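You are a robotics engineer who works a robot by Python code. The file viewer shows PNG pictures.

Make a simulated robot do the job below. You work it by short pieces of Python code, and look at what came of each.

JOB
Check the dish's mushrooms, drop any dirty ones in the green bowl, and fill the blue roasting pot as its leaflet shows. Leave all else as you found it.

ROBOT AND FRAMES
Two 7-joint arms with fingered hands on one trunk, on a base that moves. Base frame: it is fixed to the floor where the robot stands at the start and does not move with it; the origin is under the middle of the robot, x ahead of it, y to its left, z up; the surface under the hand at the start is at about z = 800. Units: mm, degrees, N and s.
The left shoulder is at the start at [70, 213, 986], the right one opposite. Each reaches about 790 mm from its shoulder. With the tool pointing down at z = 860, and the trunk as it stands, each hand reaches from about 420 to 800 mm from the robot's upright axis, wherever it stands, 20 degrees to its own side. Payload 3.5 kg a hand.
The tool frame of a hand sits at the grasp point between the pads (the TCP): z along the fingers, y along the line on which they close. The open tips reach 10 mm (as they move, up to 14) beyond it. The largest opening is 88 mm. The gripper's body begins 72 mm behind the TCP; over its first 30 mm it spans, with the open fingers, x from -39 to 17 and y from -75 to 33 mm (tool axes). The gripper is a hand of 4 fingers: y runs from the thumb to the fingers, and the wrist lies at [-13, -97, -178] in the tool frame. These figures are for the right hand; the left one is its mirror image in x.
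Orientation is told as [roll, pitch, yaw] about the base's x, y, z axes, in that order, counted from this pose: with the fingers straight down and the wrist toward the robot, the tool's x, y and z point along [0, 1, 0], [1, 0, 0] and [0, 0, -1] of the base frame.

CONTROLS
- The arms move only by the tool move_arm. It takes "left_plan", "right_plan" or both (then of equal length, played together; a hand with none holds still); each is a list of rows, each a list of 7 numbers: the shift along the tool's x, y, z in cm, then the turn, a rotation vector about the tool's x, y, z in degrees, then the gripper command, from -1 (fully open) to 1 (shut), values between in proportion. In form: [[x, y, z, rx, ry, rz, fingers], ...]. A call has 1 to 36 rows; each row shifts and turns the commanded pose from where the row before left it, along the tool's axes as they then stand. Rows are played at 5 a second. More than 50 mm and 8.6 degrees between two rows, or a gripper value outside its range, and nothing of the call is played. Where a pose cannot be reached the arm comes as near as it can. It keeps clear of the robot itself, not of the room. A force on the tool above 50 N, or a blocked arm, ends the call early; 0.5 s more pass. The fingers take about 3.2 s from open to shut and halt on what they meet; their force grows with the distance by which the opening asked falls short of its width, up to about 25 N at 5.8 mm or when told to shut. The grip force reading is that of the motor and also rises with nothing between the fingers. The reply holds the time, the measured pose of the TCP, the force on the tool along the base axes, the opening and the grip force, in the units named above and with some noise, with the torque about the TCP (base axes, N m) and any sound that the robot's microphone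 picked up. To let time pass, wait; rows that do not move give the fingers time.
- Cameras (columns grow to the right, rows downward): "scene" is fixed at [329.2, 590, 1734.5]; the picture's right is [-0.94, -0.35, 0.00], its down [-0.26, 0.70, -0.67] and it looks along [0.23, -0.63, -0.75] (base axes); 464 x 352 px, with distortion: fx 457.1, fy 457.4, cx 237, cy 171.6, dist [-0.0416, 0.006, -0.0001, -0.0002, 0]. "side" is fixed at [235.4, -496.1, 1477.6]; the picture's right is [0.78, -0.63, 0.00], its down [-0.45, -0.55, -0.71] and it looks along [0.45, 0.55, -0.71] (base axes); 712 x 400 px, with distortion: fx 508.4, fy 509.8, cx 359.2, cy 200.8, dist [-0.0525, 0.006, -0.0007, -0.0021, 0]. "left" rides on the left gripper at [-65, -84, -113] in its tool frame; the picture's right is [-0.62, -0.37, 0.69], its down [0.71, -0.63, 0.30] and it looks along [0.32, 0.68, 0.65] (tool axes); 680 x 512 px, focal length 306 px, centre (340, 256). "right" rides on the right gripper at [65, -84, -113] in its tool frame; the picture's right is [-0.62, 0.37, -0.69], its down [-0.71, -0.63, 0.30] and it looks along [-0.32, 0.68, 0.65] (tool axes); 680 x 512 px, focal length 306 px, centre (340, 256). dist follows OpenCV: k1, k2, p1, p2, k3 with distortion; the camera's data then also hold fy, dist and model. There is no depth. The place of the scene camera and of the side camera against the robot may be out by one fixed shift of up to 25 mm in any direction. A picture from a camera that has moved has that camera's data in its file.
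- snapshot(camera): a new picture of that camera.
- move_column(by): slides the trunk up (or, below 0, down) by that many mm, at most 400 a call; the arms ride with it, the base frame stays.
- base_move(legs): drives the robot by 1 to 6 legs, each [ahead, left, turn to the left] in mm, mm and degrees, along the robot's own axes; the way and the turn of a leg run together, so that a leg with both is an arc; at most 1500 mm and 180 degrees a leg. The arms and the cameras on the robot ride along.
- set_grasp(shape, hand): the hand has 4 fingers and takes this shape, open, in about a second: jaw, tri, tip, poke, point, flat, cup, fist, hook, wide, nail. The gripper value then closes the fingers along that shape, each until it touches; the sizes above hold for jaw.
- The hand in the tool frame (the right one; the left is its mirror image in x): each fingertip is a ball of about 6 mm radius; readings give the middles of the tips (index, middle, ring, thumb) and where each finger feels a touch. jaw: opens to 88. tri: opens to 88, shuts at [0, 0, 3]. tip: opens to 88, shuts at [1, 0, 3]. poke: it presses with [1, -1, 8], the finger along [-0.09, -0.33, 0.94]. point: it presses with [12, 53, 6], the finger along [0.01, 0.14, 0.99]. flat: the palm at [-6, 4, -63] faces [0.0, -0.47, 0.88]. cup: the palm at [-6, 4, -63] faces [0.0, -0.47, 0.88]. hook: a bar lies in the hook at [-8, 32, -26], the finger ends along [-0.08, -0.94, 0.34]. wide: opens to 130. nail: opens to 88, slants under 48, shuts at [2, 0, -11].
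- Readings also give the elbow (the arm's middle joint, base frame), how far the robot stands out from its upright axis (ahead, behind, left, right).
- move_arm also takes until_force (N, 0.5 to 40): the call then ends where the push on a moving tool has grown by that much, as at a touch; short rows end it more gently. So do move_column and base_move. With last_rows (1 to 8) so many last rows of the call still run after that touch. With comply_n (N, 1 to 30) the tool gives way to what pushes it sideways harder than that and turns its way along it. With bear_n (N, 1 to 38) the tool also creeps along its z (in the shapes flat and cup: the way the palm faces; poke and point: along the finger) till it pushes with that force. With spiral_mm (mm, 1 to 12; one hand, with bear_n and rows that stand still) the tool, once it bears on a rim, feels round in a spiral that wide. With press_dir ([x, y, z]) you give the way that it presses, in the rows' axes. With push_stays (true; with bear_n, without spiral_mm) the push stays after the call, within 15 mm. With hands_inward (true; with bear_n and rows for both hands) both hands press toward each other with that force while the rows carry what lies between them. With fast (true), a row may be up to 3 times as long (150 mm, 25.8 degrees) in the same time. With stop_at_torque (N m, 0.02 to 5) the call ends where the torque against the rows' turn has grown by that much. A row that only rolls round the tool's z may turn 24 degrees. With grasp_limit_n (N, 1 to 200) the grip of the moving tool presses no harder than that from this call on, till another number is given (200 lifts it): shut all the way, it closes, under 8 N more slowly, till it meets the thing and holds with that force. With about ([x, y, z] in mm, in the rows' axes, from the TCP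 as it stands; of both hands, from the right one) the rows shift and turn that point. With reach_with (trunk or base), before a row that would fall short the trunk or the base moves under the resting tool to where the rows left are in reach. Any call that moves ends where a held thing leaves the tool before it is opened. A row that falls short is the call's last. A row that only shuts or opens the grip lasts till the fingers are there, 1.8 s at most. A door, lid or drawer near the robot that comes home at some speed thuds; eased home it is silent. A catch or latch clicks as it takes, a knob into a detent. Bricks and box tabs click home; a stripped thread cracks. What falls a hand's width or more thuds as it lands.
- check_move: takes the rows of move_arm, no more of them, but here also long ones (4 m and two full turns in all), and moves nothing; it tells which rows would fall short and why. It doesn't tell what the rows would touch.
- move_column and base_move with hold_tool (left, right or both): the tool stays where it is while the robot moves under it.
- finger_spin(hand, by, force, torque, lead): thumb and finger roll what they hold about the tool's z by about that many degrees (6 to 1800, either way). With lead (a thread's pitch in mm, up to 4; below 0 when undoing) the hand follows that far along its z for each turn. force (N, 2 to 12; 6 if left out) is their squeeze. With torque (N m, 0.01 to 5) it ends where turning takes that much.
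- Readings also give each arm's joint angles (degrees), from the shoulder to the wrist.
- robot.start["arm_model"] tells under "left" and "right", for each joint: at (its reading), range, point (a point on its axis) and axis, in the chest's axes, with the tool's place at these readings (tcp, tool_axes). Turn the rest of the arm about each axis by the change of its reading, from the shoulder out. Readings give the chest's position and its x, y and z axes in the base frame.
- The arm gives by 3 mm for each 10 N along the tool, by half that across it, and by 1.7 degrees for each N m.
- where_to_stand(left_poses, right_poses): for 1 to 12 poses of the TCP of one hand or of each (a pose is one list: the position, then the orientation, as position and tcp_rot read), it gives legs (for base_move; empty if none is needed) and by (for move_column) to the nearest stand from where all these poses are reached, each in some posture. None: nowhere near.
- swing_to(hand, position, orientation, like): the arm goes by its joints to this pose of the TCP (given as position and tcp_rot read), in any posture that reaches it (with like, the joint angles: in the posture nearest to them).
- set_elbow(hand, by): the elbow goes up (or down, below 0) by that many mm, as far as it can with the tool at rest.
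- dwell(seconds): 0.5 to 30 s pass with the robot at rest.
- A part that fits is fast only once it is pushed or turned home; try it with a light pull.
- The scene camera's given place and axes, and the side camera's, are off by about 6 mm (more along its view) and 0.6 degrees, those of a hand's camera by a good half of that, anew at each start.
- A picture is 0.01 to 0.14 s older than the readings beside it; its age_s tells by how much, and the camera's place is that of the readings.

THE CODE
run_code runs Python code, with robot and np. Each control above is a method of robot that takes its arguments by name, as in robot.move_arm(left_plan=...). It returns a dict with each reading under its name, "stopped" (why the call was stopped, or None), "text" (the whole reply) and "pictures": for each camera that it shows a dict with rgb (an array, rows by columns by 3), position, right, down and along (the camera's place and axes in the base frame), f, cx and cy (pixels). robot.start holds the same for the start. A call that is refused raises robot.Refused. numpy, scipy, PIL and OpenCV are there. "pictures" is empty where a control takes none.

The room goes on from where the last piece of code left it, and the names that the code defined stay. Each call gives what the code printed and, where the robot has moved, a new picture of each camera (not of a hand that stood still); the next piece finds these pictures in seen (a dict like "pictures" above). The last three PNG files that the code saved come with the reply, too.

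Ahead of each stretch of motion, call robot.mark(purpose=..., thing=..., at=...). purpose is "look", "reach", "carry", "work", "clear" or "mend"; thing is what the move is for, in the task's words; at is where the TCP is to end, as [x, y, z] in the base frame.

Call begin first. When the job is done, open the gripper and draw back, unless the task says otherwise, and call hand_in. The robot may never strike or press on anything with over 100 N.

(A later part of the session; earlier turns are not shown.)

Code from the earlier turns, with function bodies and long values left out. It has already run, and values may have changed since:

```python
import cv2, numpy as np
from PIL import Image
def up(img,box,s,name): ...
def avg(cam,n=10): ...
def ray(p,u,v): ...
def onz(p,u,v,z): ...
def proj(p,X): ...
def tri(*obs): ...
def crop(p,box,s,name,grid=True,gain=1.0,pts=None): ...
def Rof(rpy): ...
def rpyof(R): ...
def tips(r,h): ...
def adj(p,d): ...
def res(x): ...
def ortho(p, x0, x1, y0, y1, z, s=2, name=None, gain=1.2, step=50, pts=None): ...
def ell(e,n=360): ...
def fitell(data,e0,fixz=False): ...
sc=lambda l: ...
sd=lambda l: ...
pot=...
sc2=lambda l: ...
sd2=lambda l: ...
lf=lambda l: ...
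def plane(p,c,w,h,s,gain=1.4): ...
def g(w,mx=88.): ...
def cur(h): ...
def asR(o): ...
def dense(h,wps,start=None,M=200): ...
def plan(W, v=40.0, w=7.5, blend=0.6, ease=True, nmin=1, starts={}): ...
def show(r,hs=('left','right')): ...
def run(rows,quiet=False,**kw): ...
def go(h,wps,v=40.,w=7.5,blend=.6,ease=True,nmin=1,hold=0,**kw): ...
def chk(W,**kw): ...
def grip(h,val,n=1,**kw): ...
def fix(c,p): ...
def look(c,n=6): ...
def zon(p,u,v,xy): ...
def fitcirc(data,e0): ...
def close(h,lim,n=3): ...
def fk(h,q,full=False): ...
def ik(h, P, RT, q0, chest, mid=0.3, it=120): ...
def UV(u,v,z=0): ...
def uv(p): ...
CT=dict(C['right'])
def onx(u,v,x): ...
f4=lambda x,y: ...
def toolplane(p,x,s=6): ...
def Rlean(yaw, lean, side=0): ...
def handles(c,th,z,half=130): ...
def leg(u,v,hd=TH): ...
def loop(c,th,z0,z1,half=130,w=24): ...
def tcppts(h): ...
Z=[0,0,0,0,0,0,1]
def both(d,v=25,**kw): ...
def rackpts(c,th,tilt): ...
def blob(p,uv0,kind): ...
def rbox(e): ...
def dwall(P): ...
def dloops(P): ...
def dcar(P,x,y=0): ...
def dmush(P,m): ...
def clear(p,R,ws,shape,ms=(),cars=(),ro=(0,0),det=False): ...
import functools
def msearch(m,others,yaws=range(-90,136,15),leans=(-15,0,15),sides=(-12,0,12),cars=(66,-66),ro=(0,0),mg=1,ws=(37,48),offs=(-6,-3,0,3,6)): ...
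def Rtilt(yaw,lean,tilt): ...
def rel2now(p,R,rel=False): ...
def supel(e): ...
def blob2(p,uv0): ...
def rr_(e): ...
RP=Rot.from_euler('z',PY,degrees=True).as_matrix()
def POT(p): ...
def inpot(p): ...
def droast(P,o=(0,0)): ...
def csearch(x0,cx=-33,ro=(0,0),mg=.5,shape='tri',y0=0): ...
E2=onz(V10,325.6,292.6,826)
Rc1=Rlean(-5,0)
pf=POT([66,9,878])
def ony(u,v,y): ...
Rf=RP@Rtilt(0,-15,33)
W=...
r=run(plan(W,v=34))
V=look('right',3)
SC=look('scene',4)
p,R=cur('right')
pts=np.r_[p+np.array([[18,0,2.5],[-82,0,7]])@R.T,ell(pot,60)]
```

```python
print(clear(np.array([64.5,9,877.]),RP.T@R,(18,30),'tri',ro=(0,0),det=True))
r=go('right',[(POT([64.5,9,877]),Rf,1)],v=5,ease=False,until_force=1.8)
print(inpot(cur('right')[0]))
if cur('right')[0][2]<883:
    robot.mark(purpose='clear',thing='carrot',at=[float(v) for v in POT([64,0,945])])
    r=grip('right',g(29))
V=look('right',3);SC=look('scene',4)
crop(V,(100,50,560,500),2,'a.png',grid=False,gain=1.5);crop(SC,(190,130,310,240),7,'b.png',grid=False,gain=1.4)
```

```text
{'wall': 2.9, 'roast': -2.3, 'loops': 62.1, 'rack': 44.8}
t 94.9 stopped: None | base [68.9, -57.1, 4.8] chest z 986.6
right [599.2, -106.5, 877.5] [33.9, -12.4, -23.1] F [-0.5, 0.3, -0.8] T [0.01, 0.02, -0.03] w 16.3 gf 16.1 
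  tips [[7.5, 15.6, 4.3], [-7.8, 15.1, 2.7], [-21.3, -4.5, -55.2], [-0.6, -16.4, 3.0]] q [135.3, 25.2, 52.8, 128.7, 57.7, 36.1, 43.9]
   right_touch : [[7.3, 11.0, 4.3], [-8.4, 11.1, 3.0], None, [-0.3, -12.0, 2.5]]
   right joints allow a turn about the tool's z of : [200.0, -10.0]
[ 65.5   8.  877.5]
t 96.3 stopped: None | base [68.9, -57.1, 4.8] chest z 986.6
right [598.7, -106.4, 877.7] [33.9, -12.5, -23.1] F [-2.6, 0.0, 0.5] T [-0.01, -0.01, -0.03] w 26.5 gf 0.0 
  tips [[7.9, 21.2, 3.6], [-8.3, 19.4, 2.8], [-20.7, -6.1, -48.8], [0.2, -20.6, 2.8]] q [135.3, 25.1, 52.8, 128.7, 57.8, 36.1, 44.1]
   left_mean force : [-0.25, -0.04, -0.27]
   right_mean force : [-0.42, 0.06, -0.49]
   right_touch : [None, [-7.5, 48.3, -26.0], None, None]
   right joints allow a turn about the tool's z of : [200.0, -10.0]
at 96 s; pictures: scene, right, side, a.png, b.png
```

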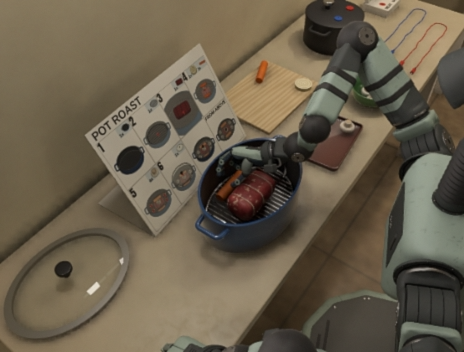

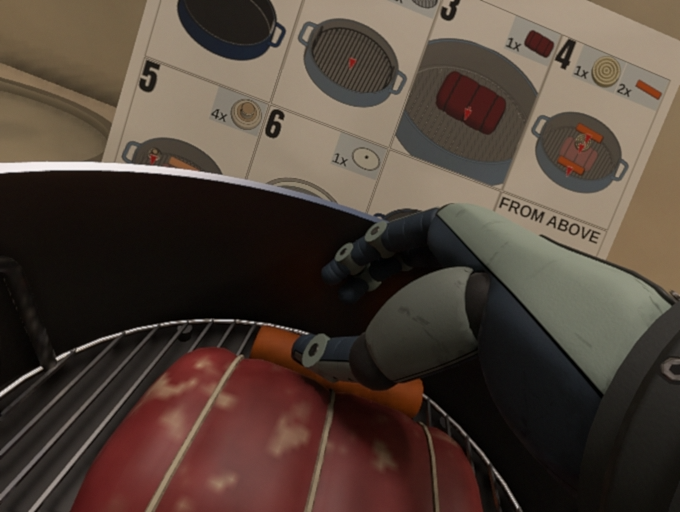

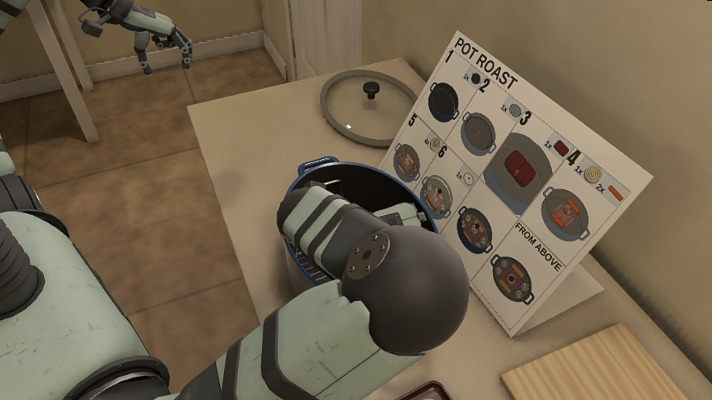

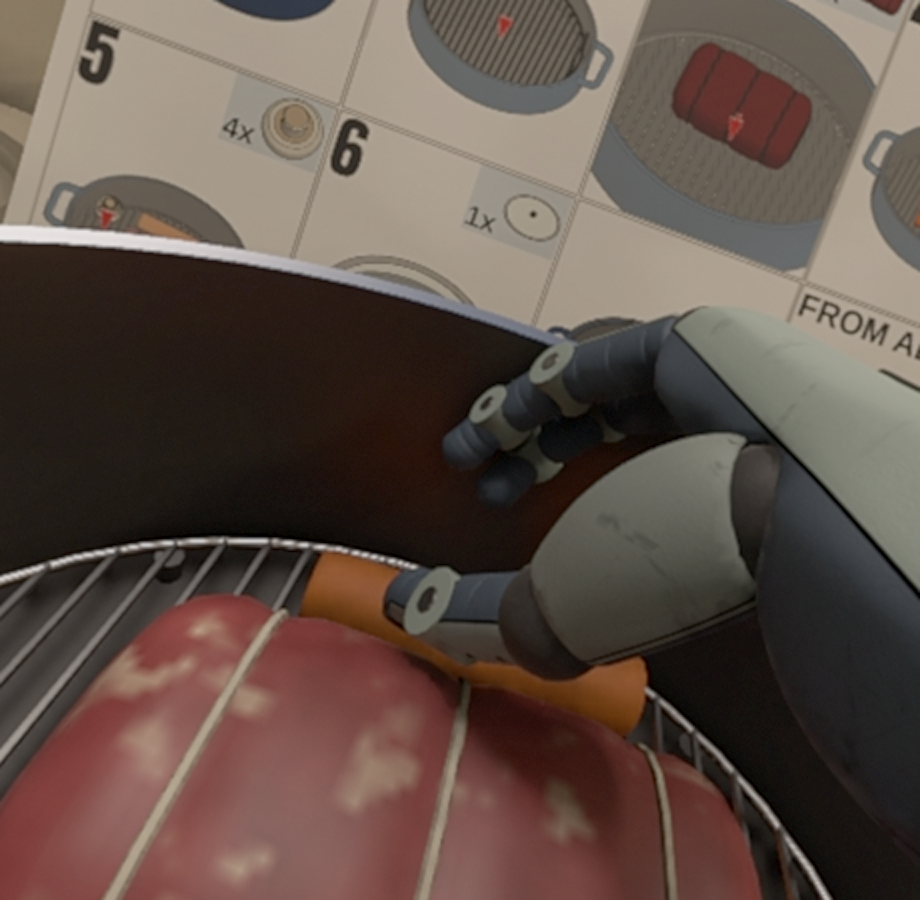

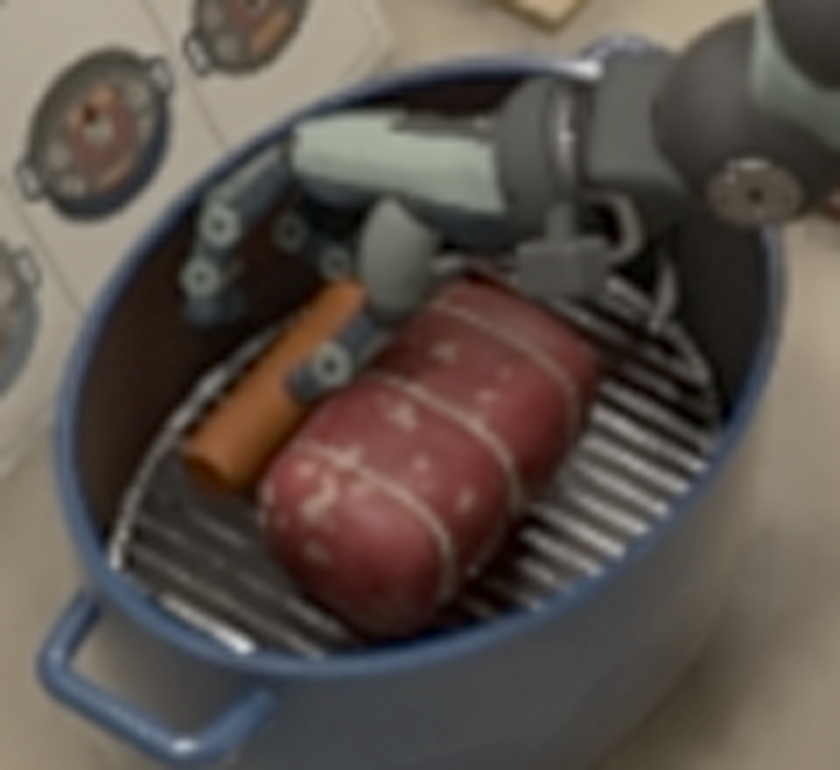

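```python
Rc2=Rlean(8,0);g2=E2-16*Rc2[:,0]
robot.mark(purpose='reach',thing='second carrot',at=[float(g2[0]),float(g2[1]),828])
W={'right':[(POT([60,4,935]),RP@Rtilt(0,-14,30),g(29)),(POT([62,-150,960]),RP@Rtilt(5,-9,17),g(40)),([650,-540,925],Rlean(5,0),g(44)),([g2[0],g2[1],880],Rc2),([g2[0],g2[1],852],Rc2)]}
if 'every row' in chk(W): r=run(plan(W,v=38))
V=look('right',3);SD=look('side',6);SC=look('scene',6)
crop(V,(200,200,480,460),4,'a.png',gain=1.3,pts=[E2,E2-98*Rc2[:,0]])
def potview(name,z=831):
    ims=[]
    for p in(SC,SD):
        xs=np.arange(125,-125,-1/2.5);ys=np.arange(165,-165,-1/2.5)
        G=np.stack(list(np.meshgrid(xs,ys,indexing='ij'))+[np.full((len(xs),len(ys)),z)],-1).reshape(-1,3)@RP.T+[534.6,-97.4,0]
        u_=proj(p,G).reshape(len(xs),len(ys),2).astype(np.float32)
        im=cv2.remap(p['rgb'],u_[...,0],u_[...,1],cv2.INTER_CUBIC);im=np.ascontiguousarray((255*(im/255.)**.7).astype(np.uint8))
        px=lambda x,y:(int((165-y)*2.5),int((125-x)*2.5))
        for s_ in(1,-1):
            cv2.rectangle(im,px(66*s_+12,49),px(66*s_-12,-49),(0,255,0),1)
            for t_ in(1,-1): cv2.circle(im,px(31*s_,96*t_),55,(0,255,0),1)
        cv2.circle(im,px(0,0),70,(0,255,0),1);ims.append(im)
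    Image.fromarray(np.vstack(ims)).save(name)
potview('b.png')
```

```text
17 rows: every row is in reach
right fingertips at the last pose, as now bent (base frame): [[695.0, -583.0, 848.0], [696.0, -598.0, 849.0], [672.0, -614.0, 900.0], [654.0, -596.0, 849.0]]
t 100.9 stopped: None | base [68.9, -57.1, 4.8] chest z 986.6
right [675.4, -591.5, 852.7] [0.1, 0.1, 7.9] F [-0.5, -0.5, 0.3] T [0.0, 0.01, 0.0] w 42.7 gf 0.0 
  tips [[8.2, 28.4, 2.7], [-7.4, 28.1, 5.0], [-20.2, -6.1, -47.1], [0.4, -28.1, 2.8]] q [126.4, 56.2, 32.7, 44.2, 41.6, -39.0, -87.1]
   right joints allow a turn about the tool's z of : [80.0, -20.0]
at 101 s; pictures: scene, right, side, a.png, b.png
```

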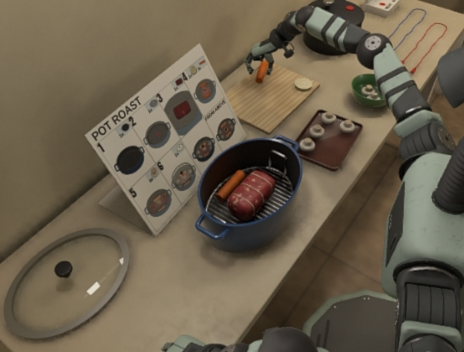

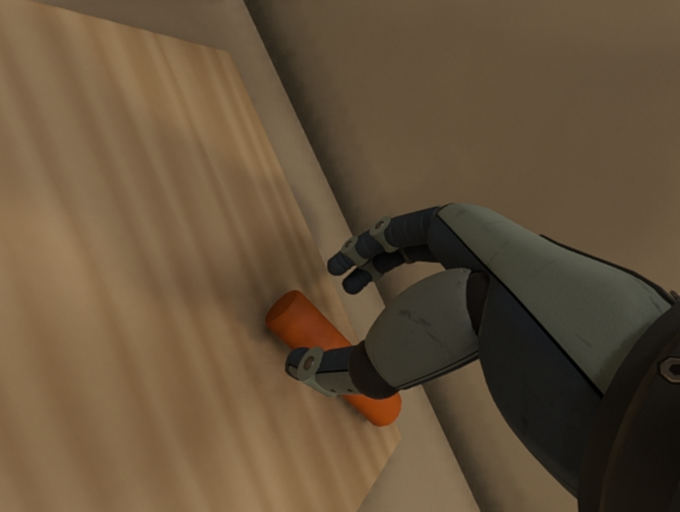

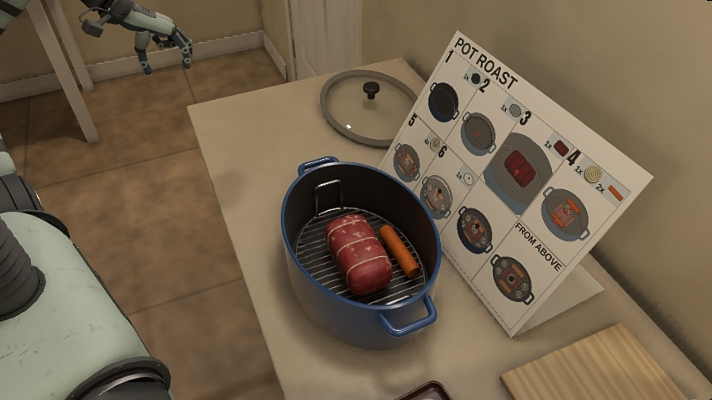

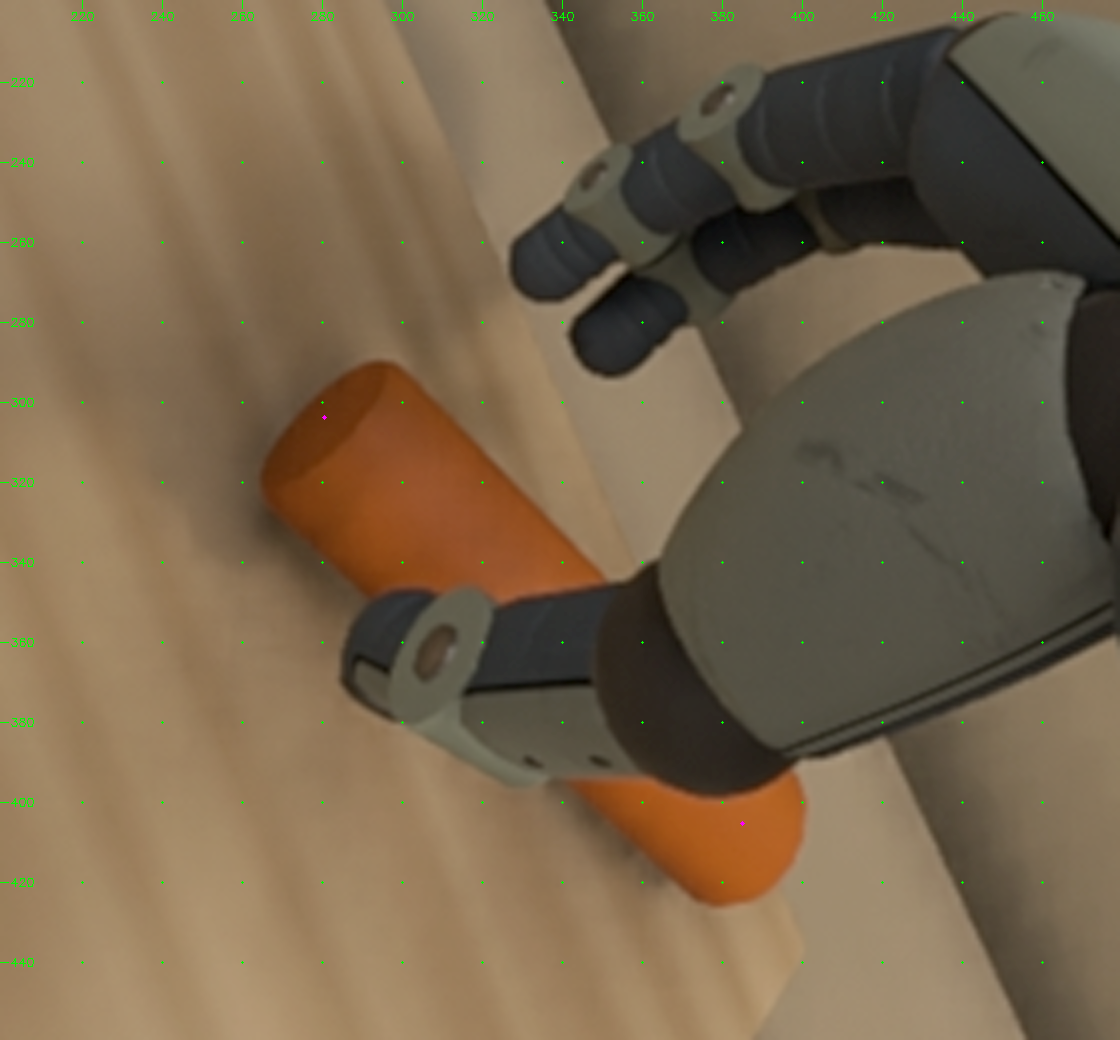

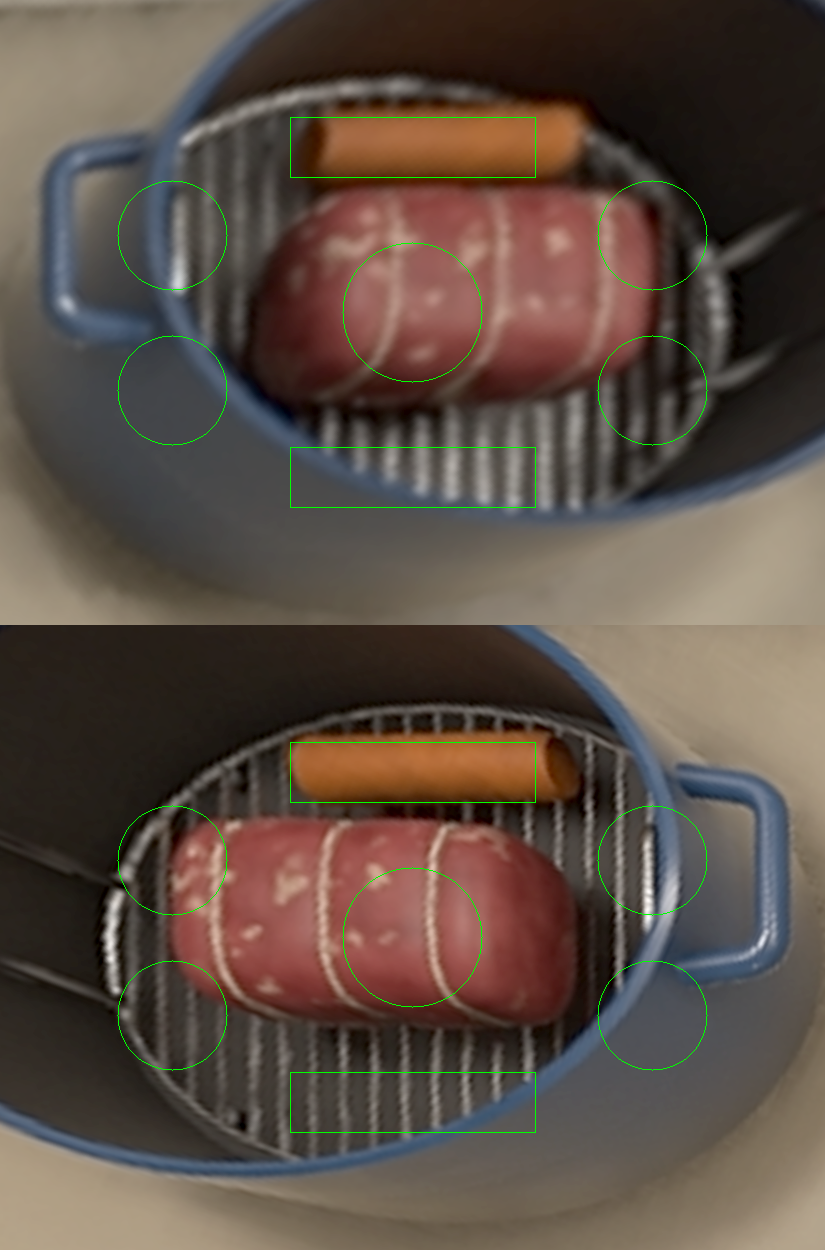

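```python
def hand(w,shape='tri',h='right'):
    ws=[0,17,30,60,88];I=lambda v:np.interp(w,ws,v);out=[]
    def chain(P):
        P=np.array(P,float)
        for a,b in zip(P[:-1],P[1:]):
            for t in np.linspace(0,1,5): out.append(a+(b-a)*t)
    chain([[0,-(w/2+8),6,5.5],[0,-(w/2+6.5),3,6.5],[0,I([-20,-25,-31,-41.5,-46]),-17.5,8],[0,I([-27,-30.5,-34,-37,-36.5]),-39,9],[0,-28,-58,14.5],[0,-24,-74,14]])
    for x,ex in [(7.5,1),(-7.5,7.5)]:
        chain([[x,w/2+6,3,6],[x,I([12.5,21,26,38,46])+ex/2,-11,6.5],[x,I([23,31,35,39,41])+ex,-28,7],[x,24,-64,9]])
    chain([[-21,-6,-46,6],[-21,-3,-32,6.5],[-22,17,-29,7],[-24,22,-64,9]])
    for x in(-27,-11,5): chain([[x,20,-68,12],[x,-15,-86,13],[x,-50,-106,18]])
    for t in np.linspace(0,2*np.pi,16,endpoint=False): out.append([-13+27*np.cos(t),-56+27*.8*np.sin(t),-122-27*.6*np.sin(t),11])
    chain([[10,-65,-125,8],[68,-91,-119,10]]);out.append([68,-91,-119,22]);out.append([-13,-97,-178,39])
    return np.array(out,float)
hand=functools.lru_cache(None)(hand)
E2=onz(V,280.5,305,826);Rc2=Rlean(7,0);g2=E2-16*Rc2[:,0]
r=go('right',[([g2[0],g2[1],828],Rc2)],v=12)
r=close('right',16,3)
print(csearch(-66,ro=(0,0),y0=8))
for lean in(0,5,10,15):
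    for tilt,z in((33,877.5),(36,880.5),(39,883.5)): print(lean,tilt,[(x,clear(np.array([x,16,z]),Rtilt(0,lean,tilt),(18,28),'tri',det=True)) for x in(-63,-67)])
V=look('right',3);crop(V,(200,200,480,460),4,'a.png',gain=1.3,grid=False)
```

```text
t 102.3 stopped: None | base [68.9, -57.1, 4.8] chest z 986.6
right [674.1, -595.1, 826.6] [-0.2, -0.2, 7.3] F [0.6, -0.6, -0.4] T [0.05, 0.01, -0.01] w 42.7 gf 0.1 
  tips [[8.2, 28.4, 2.7], [-7.4, 28.1, 5.0], [-20.2, -6.1, -47.1], [0.4, -28.1, 2.8]] q [124.3, 58.9, 34.1, 47.5, 38.7, -35.2, -86.1]
   right joints allow a turn about the tool's z of : [80.0, -20.0]
t 104.4 stopped: None | base [68.9, -57.1, 4.8] chest z 986.6
right [674.0, -595.1, 826.4] [-0.2, -0.2, 7.3] F [-0.1, 0.0, 0.5] T [0.0, 0.0, -0.01] w 17.0 gf 16.0 
  tips [[7.1, 14.3, 2.9], [-6.5, 14.9, 2.7], [-21.0, -5.5, -52.5], [-0.5, -16.2, 2.1]] q [124.3, 58.9, 34.1, 47.5, 38.7, -35.2, -86.1]
   left_mean force : [0.07, 0.04, -0.03]
   right_mean force : [0.01, 0.15, 0.29]
   right_touch : [[7.8, 9.9, 3.2], [-6.2, 10.7, 2.1], None, [-0.4, -13.5, 2.4]]
   right joints allow a turn about the tool's z of : [80.0, -20.0]
[(38, 3, 10, -69, [-69.0, 15.0, 880.0], 0.9), (40, 1, 5, -65, [-65.0, 13.0, 882.0], 1.1), (40, 1, 10, -67, [-67.0, 13.0, 882.0], 1.0), (40, 2, 5, -64, [-64.0, 13.0, 882.0], 1.0), (40, 2, 10, -68, [-68.0, 13.0, 882.0], 1.6)]
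0 33 [(-63, {'wall': -0.0, 'roast': -0.3, 'loops': 80.5, 'rack': 46.4}), (-67, {'wall': -4.0, 'roast': 2.7, 'loops': 81.4, 'rack': 46.4})]
0 36 [(-63, {'wall': -0.1, 'roast': 1.3, 'loops': 78.5, 'rack': 49.2}), (-67, {'wall': -4.1, 'roast': 4.3, 'loops': 79.4, 'rack': 49.2})]
0 39 [(-63, {'wall': -0.0, 'roast': 3.0, 'loops': 76.6, 'rack': 51.9}), (-67, {'wall': -3.9, 'roast': 6.0, 'loops': 77.5, 'rack': 51.9})]
5 33 [(-63, {'wall': 3.5, 'roast': -2.0, 'loops': 79.9, 'rack': 44.9}), (-67, {'wall': -0.5, 'roast': 0.8, 'loops': 80.5, 'rack': 44.9})]
5 36 [(-63, {'wall': 3.5, 'roast': -0.2, 'loops': 78.0, 'rack': 47.8}), (-67, {'wall': -0.4, 'roast': 2.7, 'loops': 78.6, 'rack': 47.8})]
5 39 [(-63, {'wall': 3.8, 'roast': 1.7, 'loops': 76.1, 'rack': 50.6}), (-67, {'wall': -0.0, 'roast': 4.4, 'loops': 76.8, 'rack': 50.6})]
10 33 [(-63, {'wall': 7.3, 'roast': -3.8, 'loops': 79.3, 'rack': 43.5}), (-67, {'wall': 3.4, 'roast': -1.4, 'loops': 80.1, 'rack': 43.5})]
10 36 [(-63, {'wall': 7.3, 'roast': -1.8, 'loops': 77.2, 'rack': 46.4}), (-67, {'wall': 3.3, 'roast': 0.6, 'loops': 78.0, 'rack': 46.4})]
10 39 [(-63, {'wall': 7.4, 'roast': 0.1, 'loops': 75.3, 'rack': 49.3}), (-67, {'wall': 3.4, 'roast': 2.6, 'loops': 76.0, 'rack': 49.3})]
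15 33 [(-63, {'wall': 10.0, 'roast': -5.8, 'loops': 78.6, 'rack': 42.1}), (-67, {'wall': 6.0, 'roast': -3.9, 'loops': 79.4, 'rack': 42.1})]
15 36 [(-63, {'wall': 10.0, 'roast': -3.8, 'loops': 76.4, 'rack': 45.1}), (-67, {'wall': 6.0, 'roast': -1.8, 'loops': 77.2, 'rack': 45.1})]
15 39 [(-63, {'wall': 10.0, 'roast': -1.6, 'loops': 74.2, 'rack': 48.0}), (-67, {'wall': 6.0, 'roast': 0.5, 'loops': 75.1, 'rack': 48.0})]
at 104 s; pictures: scene, right, side, a.png
```

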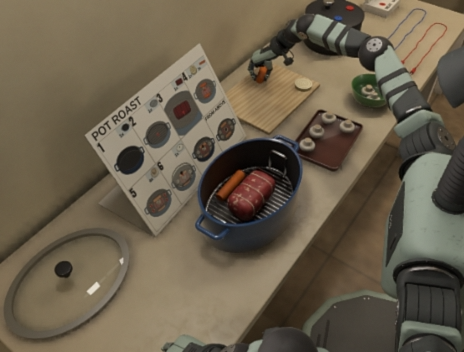

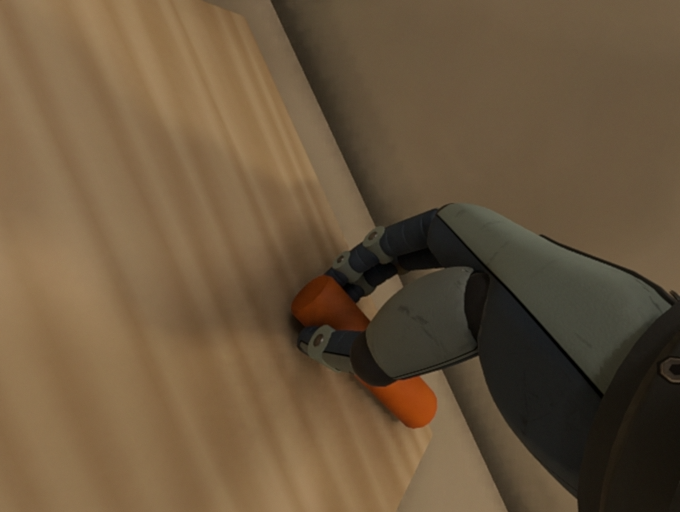

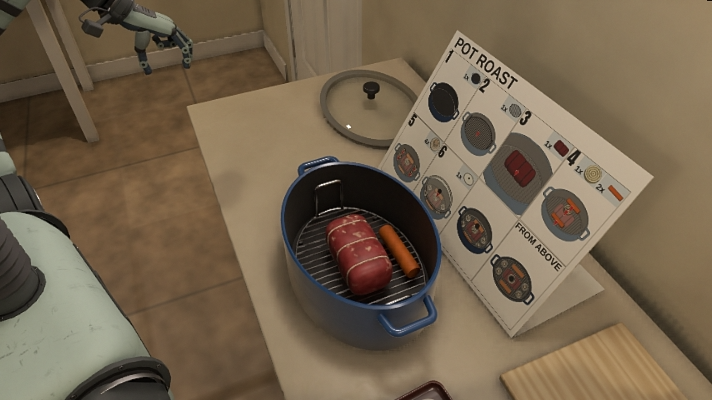

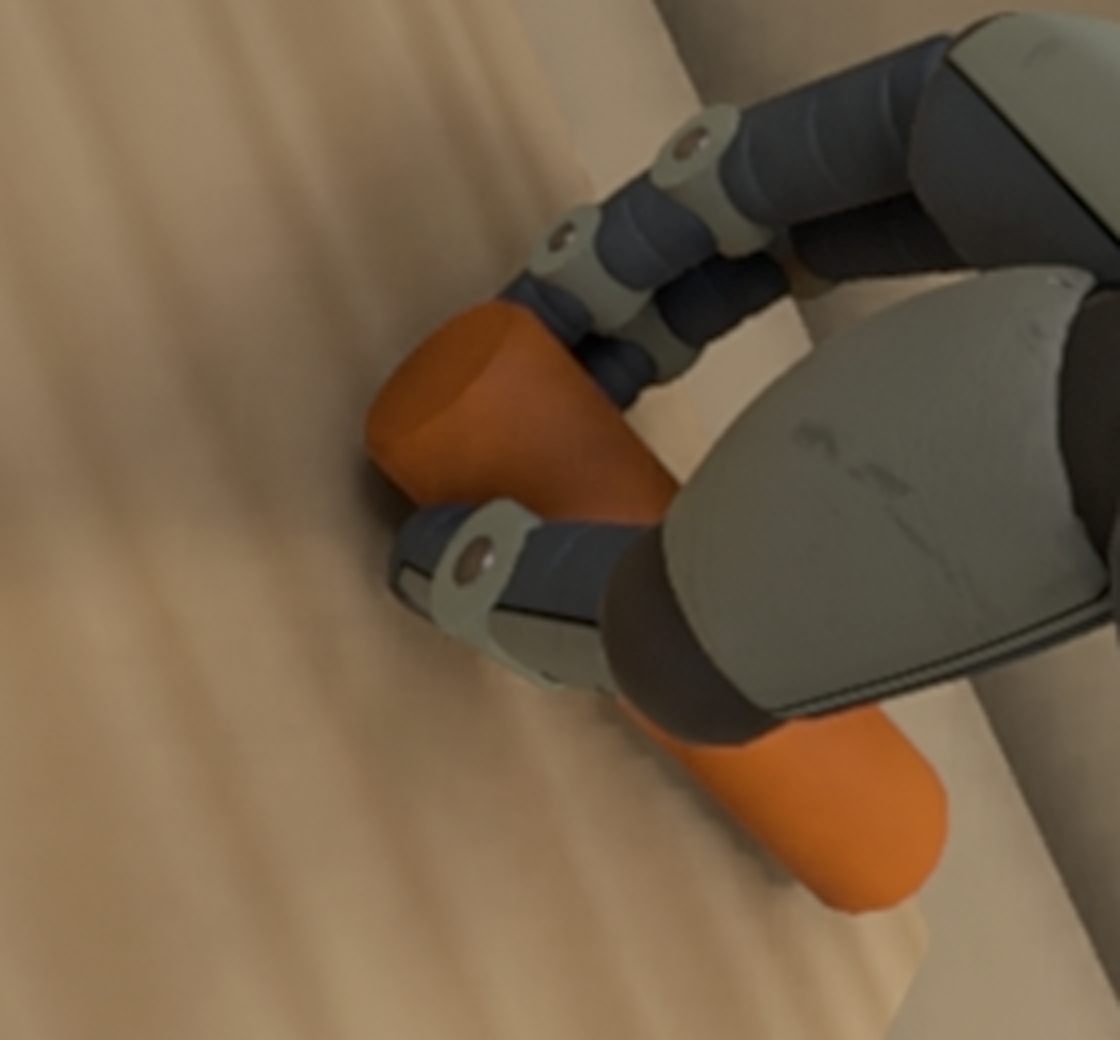

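```python
Rn=RP@Rtilt(0,9,37);pn=POT([-67,16,882])
robot.mark(purpose='carry',thing='second carrot',at=[float(v) for v in pn])
W={'right':[([668,-588,875],Rc2,1),([590,-450,955],RP@Rtilt(15,3,8)),(POT([-45,-170,997]),RP@Rtilt(5,6,19)),(POT([-65,5,995]),RP@Rtilt(0,9,33)),(pn+[0,0,60],Rn),(pn+[0,0,22],Rn)]}
if 'every row' in chk({'right':W['right']+[(pn,Rn)]}):
    r=run(plan(W,v=34))
    V=look('right',3);SC=look('scene',4)
    p,R=cur('right');print(inpot(p));pts=np.r_[p+np.array([[14.5,-1,1.5],[-84,1,4]])@R.T,ell(pot,60)]
    crop(V,(100,50,560,500),2,'a.png',grid=False,gain=1.5,pts=pts);crop(SC,(190,130,320,250),7,'b.png',grid=False,gain=1.4,pts=pts)
```

```text
21 rows: every row is in reach
right fingertips at the last pose, as now bent (base frame): [[490.0, -61.0, 885.0], [487.0, -72.0, 876.0], [464.0, -113.0, 914.0], [459.0, -62.0, 885.0]]
t 110.3 stopped: None | base [68.9, -57.1, 4.8] chest z 986.7
right [475.1, -65.6, 905.7] [37.2, 7.5, -9.3] F [0.5, -0.3, -0.5] T [-0.02, -0.02, 0.03] w 16.4 gf 16.3 
  tips [[7.1, 14.3, 2.9], [-7.1, 13.6, 4.4], [-20.2, -4.5, -55.0], [-0.5, -16.2, 2.1]] q [139.3, 38.9, 70.8, 141.8, 56.1, 10.4, 44.7]
   right_touch : [[7.8, 11.0, 2.9], [-6.3, 11.0, 2.7], None, [-0.6, -13.0, 2.1]]
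   right joints allow a turn about the tool's z of : [180.0, -240.0]
[-64.9  16.1 905.7]
at 110 s; pictures: scene, right, side, a.png, b.png
```

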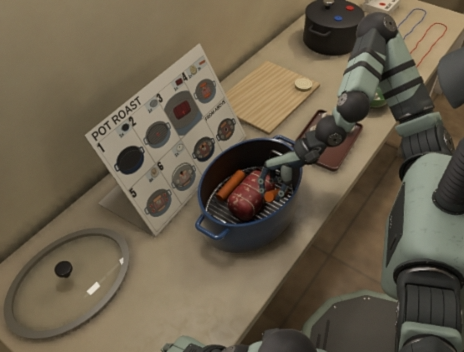

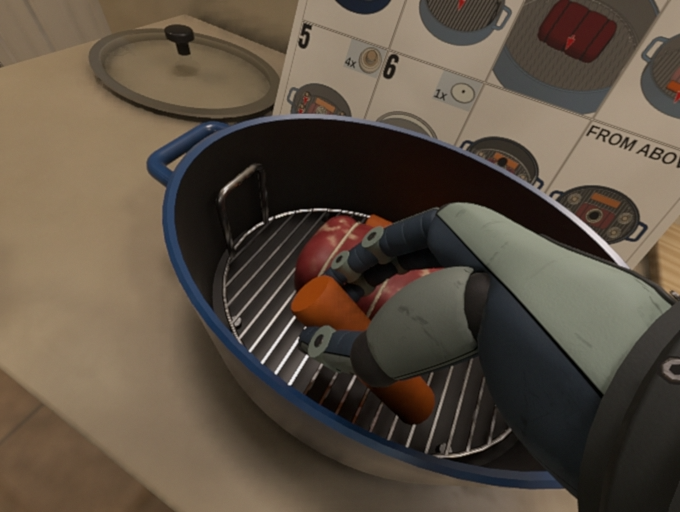

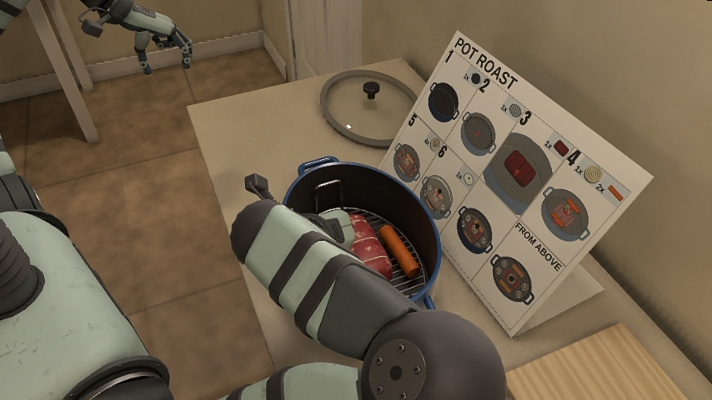

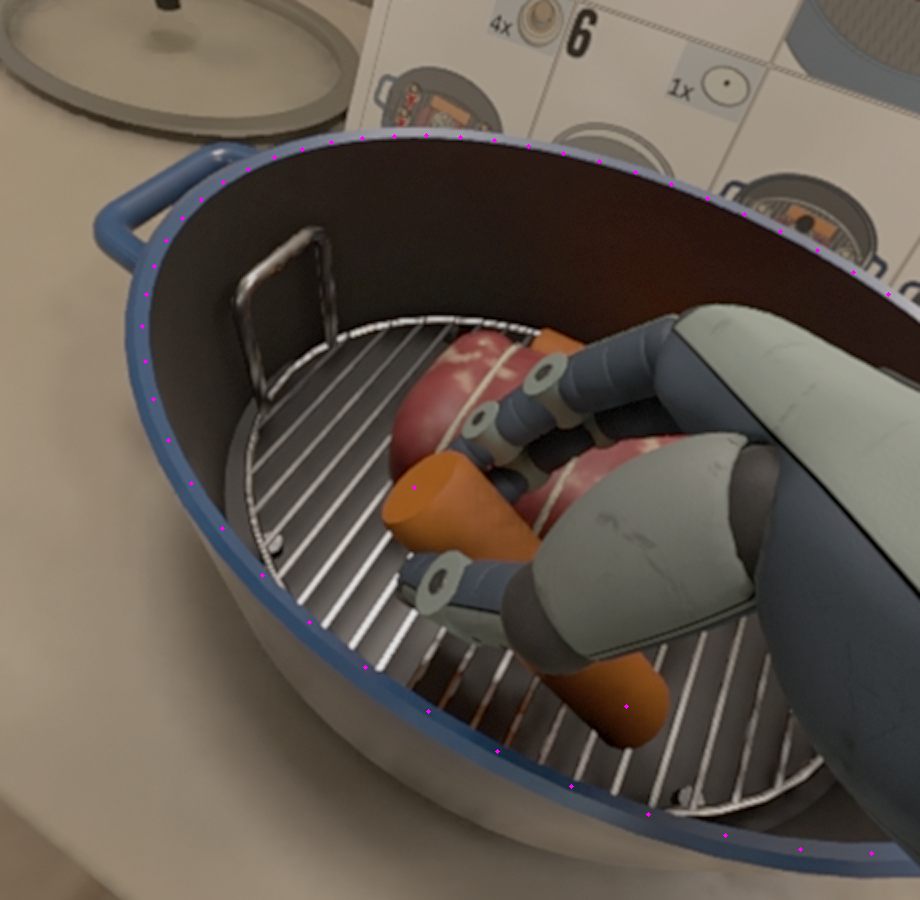

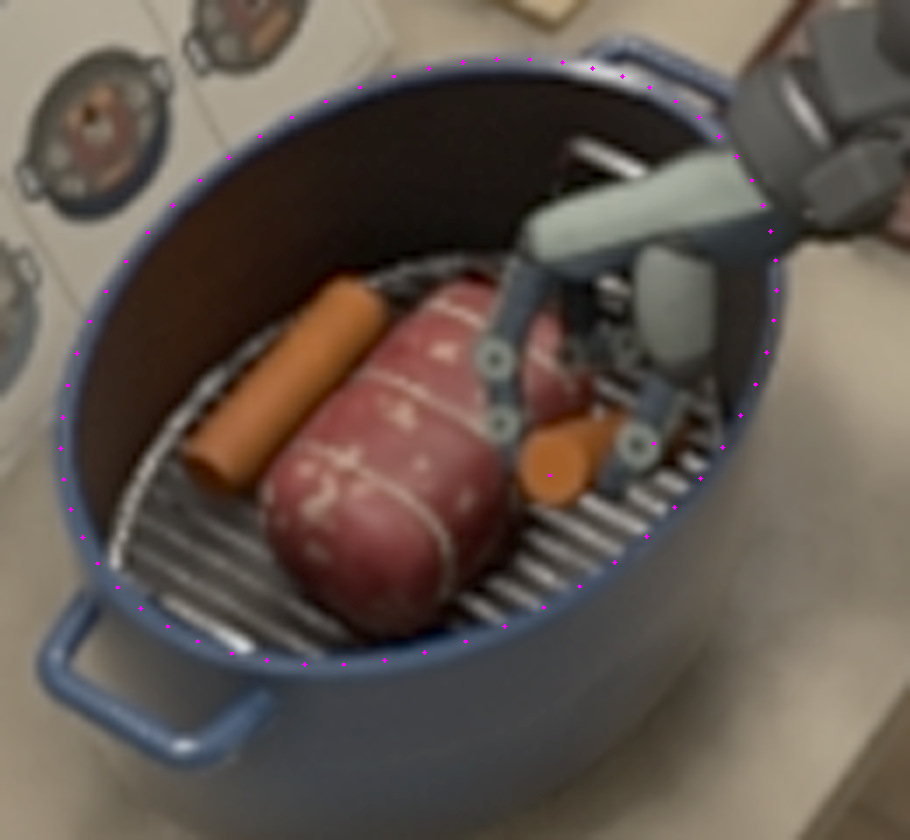

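```python
VLID=V
r=go('right',[(POT([-66,16,881.5]),Rn,1)],v=5,ease=False,until_force=1.8)
print(inpot(cur('right')[0]))
if cur('right')[0][2]<888:
    robot.mark(purpose='clear',thing='second carrot',at=[float(v) for v in POT([-62,10,945])])
    r=grip('right',g(28))
V=look('right',3);SC=look('scene',4)
crop(V,(100,50,560,500),2,'a.png',grid=False,gain=1.5,pts=[POT([-66,49,831]),POT([-66,-49,831])]);crop(SC,(190,130,320,250),7,'b.png',grid=False,gain=1.4)
```

```text
t 111.7 stopped: None | base [68.9, -57.1, 4.8] chest z 986.7
right [474.7, -65.1, 883.1] [37.4, 7.0, -9.2] F [-0.1, -0.6, -0.3] T [0.03, -0.01, 0.04] w 16.5 gf 15.6 
  tips [[7.1, 14.3, 2.9], [-7.1, 13.6, 4.4], [-20.2, -4.5, -55.0], [-0.5, -16.2, 2.1]] q [135.9, 37.2, 68.5, 143.7, 55.2, 17.1, 45.5]
   right_touch : [[6.4, 10.2, 2.4], [-6.9, 9.4, 2.7], None, [0.3, -12.9, 2.1]]
   right joints allow a turn about the tool's z of : [180.0, 0.0]
[-65.4  16.4 883.1]
t 113.2 stopped: None | base [68.9, -57.1, 4.8] chest z 986.7
right [474.7, -65.2, 883.6] [37.4, 7.0, -9.2] F [-0.2, -0.2, 0.2] T [0.01, 0.03, -0.05] w 26.8 gf 0.1 
  tips [[7.5, 20.7, 4.4], [-7.4, 20.6, 3.4], [-21.2, -5.8, -48.0], [-0.2, -20.9, 2.7]] q [136.0, 37.3, 68.5, 143.6, 55.2, 17.0, 45.5]
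   left_mean force : [0.03, 0.08, 0.18]
   right_mean force : [0.09, 0.06, -0.34]
   right joints allow a turn about the tool's z of : [180.0, 0.0]
at 113 s; pictures: scene, right, side, a.png, b.png
```

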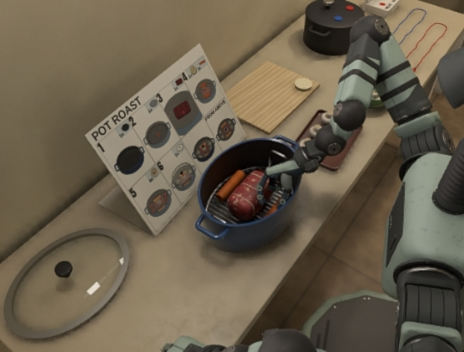

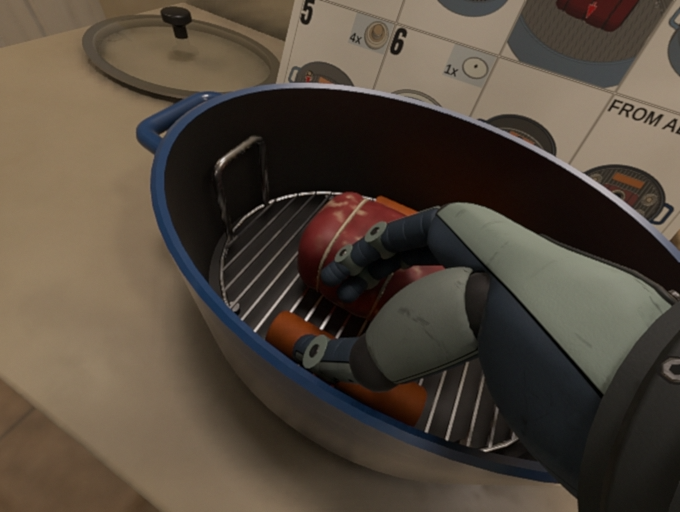

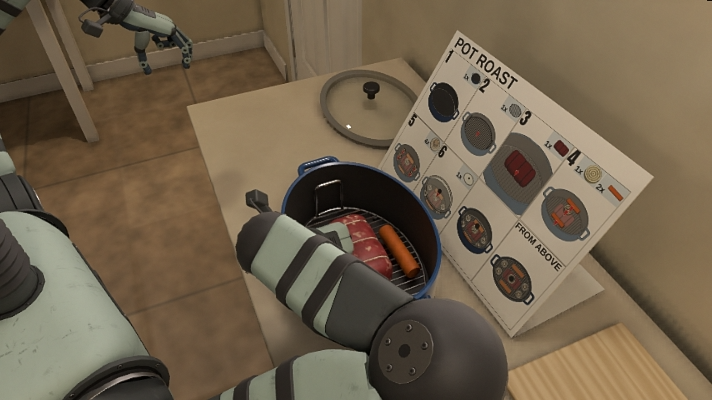

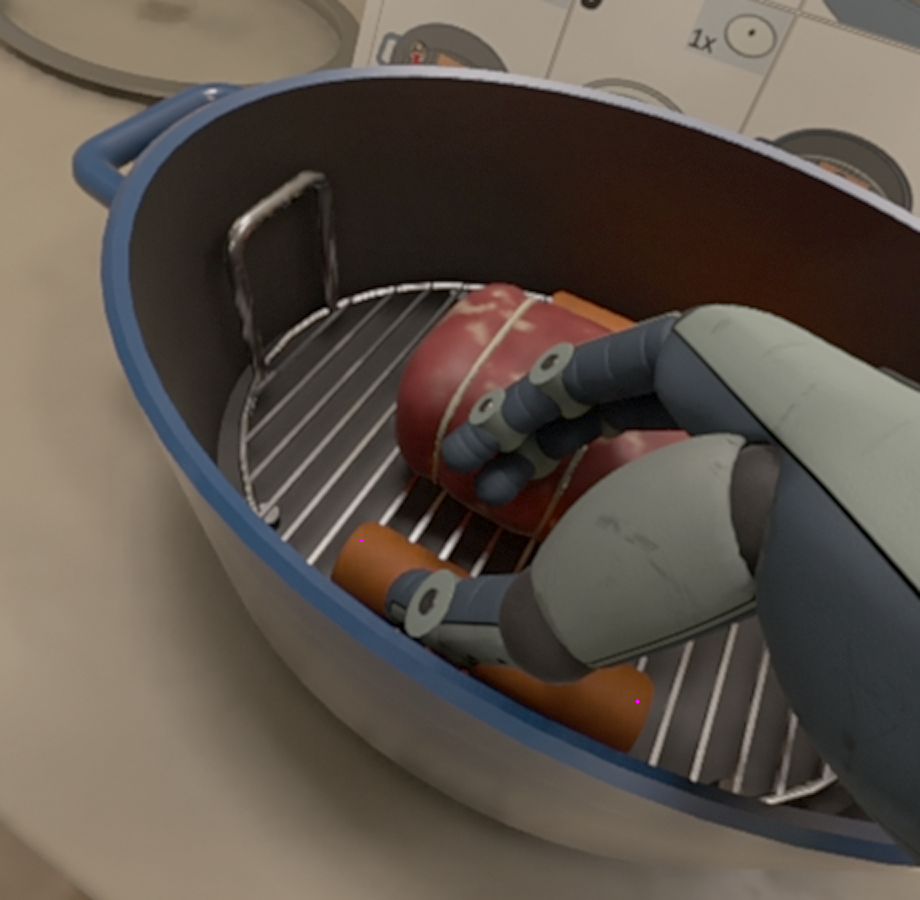

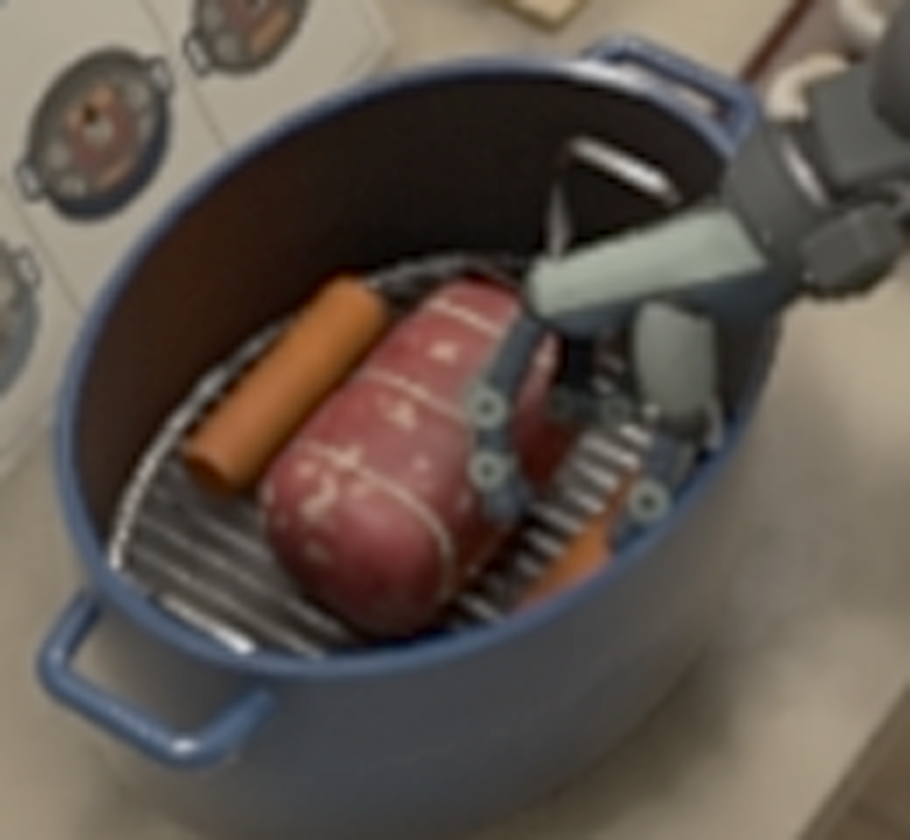

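```python
ON=np.array([530.5,-606,829.]);Ro=Rlean(-10,0)
robot.mark(purpose='reach',thing='onion slice',at=[530.5,-606,826])
W={'right':[(POT([-61,12,940]),RP@Rtilt(0,9,33),g(28)),(POT([-20,-150,960]),RP@Rtilt(3,5,18),g(50)),([520,-560,925],Ro,g(72)),([ON[0],ON[1],880],Ro),([ON[0],ON[1],850],Ro)]}
if 'every row' in chk(W): r=run(plan(W,v=38))
V=look('right',3);SD=look('side',6);SC=look('scene',6)
crop(V,(200,200,480,460),4,'a.png',gain=1.3,pts=np.r_[ell([*ON,28,28,0],24),[ON]]);potview('b.png')
```

```text
18 rows: right hand would fall short: row 9, 10, 11, 12, 13, 14, 15 (row 9: joint 1, 5 at its end (1 is at the shoulder); short by 11.0 mm and 1.0 degrees; another posture of the arm reaches the last pose; with reach_with the robot looks for a place from which the rows are in reach)
right fingertips at the last pose, as now bent (base frame): [[548.0, -603.0, 843.0], [547.0, -617.0, 843.0], [518.0, -626.0, 895.0], [507.0, -603.0, 844.0]]
at 113 s; pictures: scene, side, a.png, b.png
```

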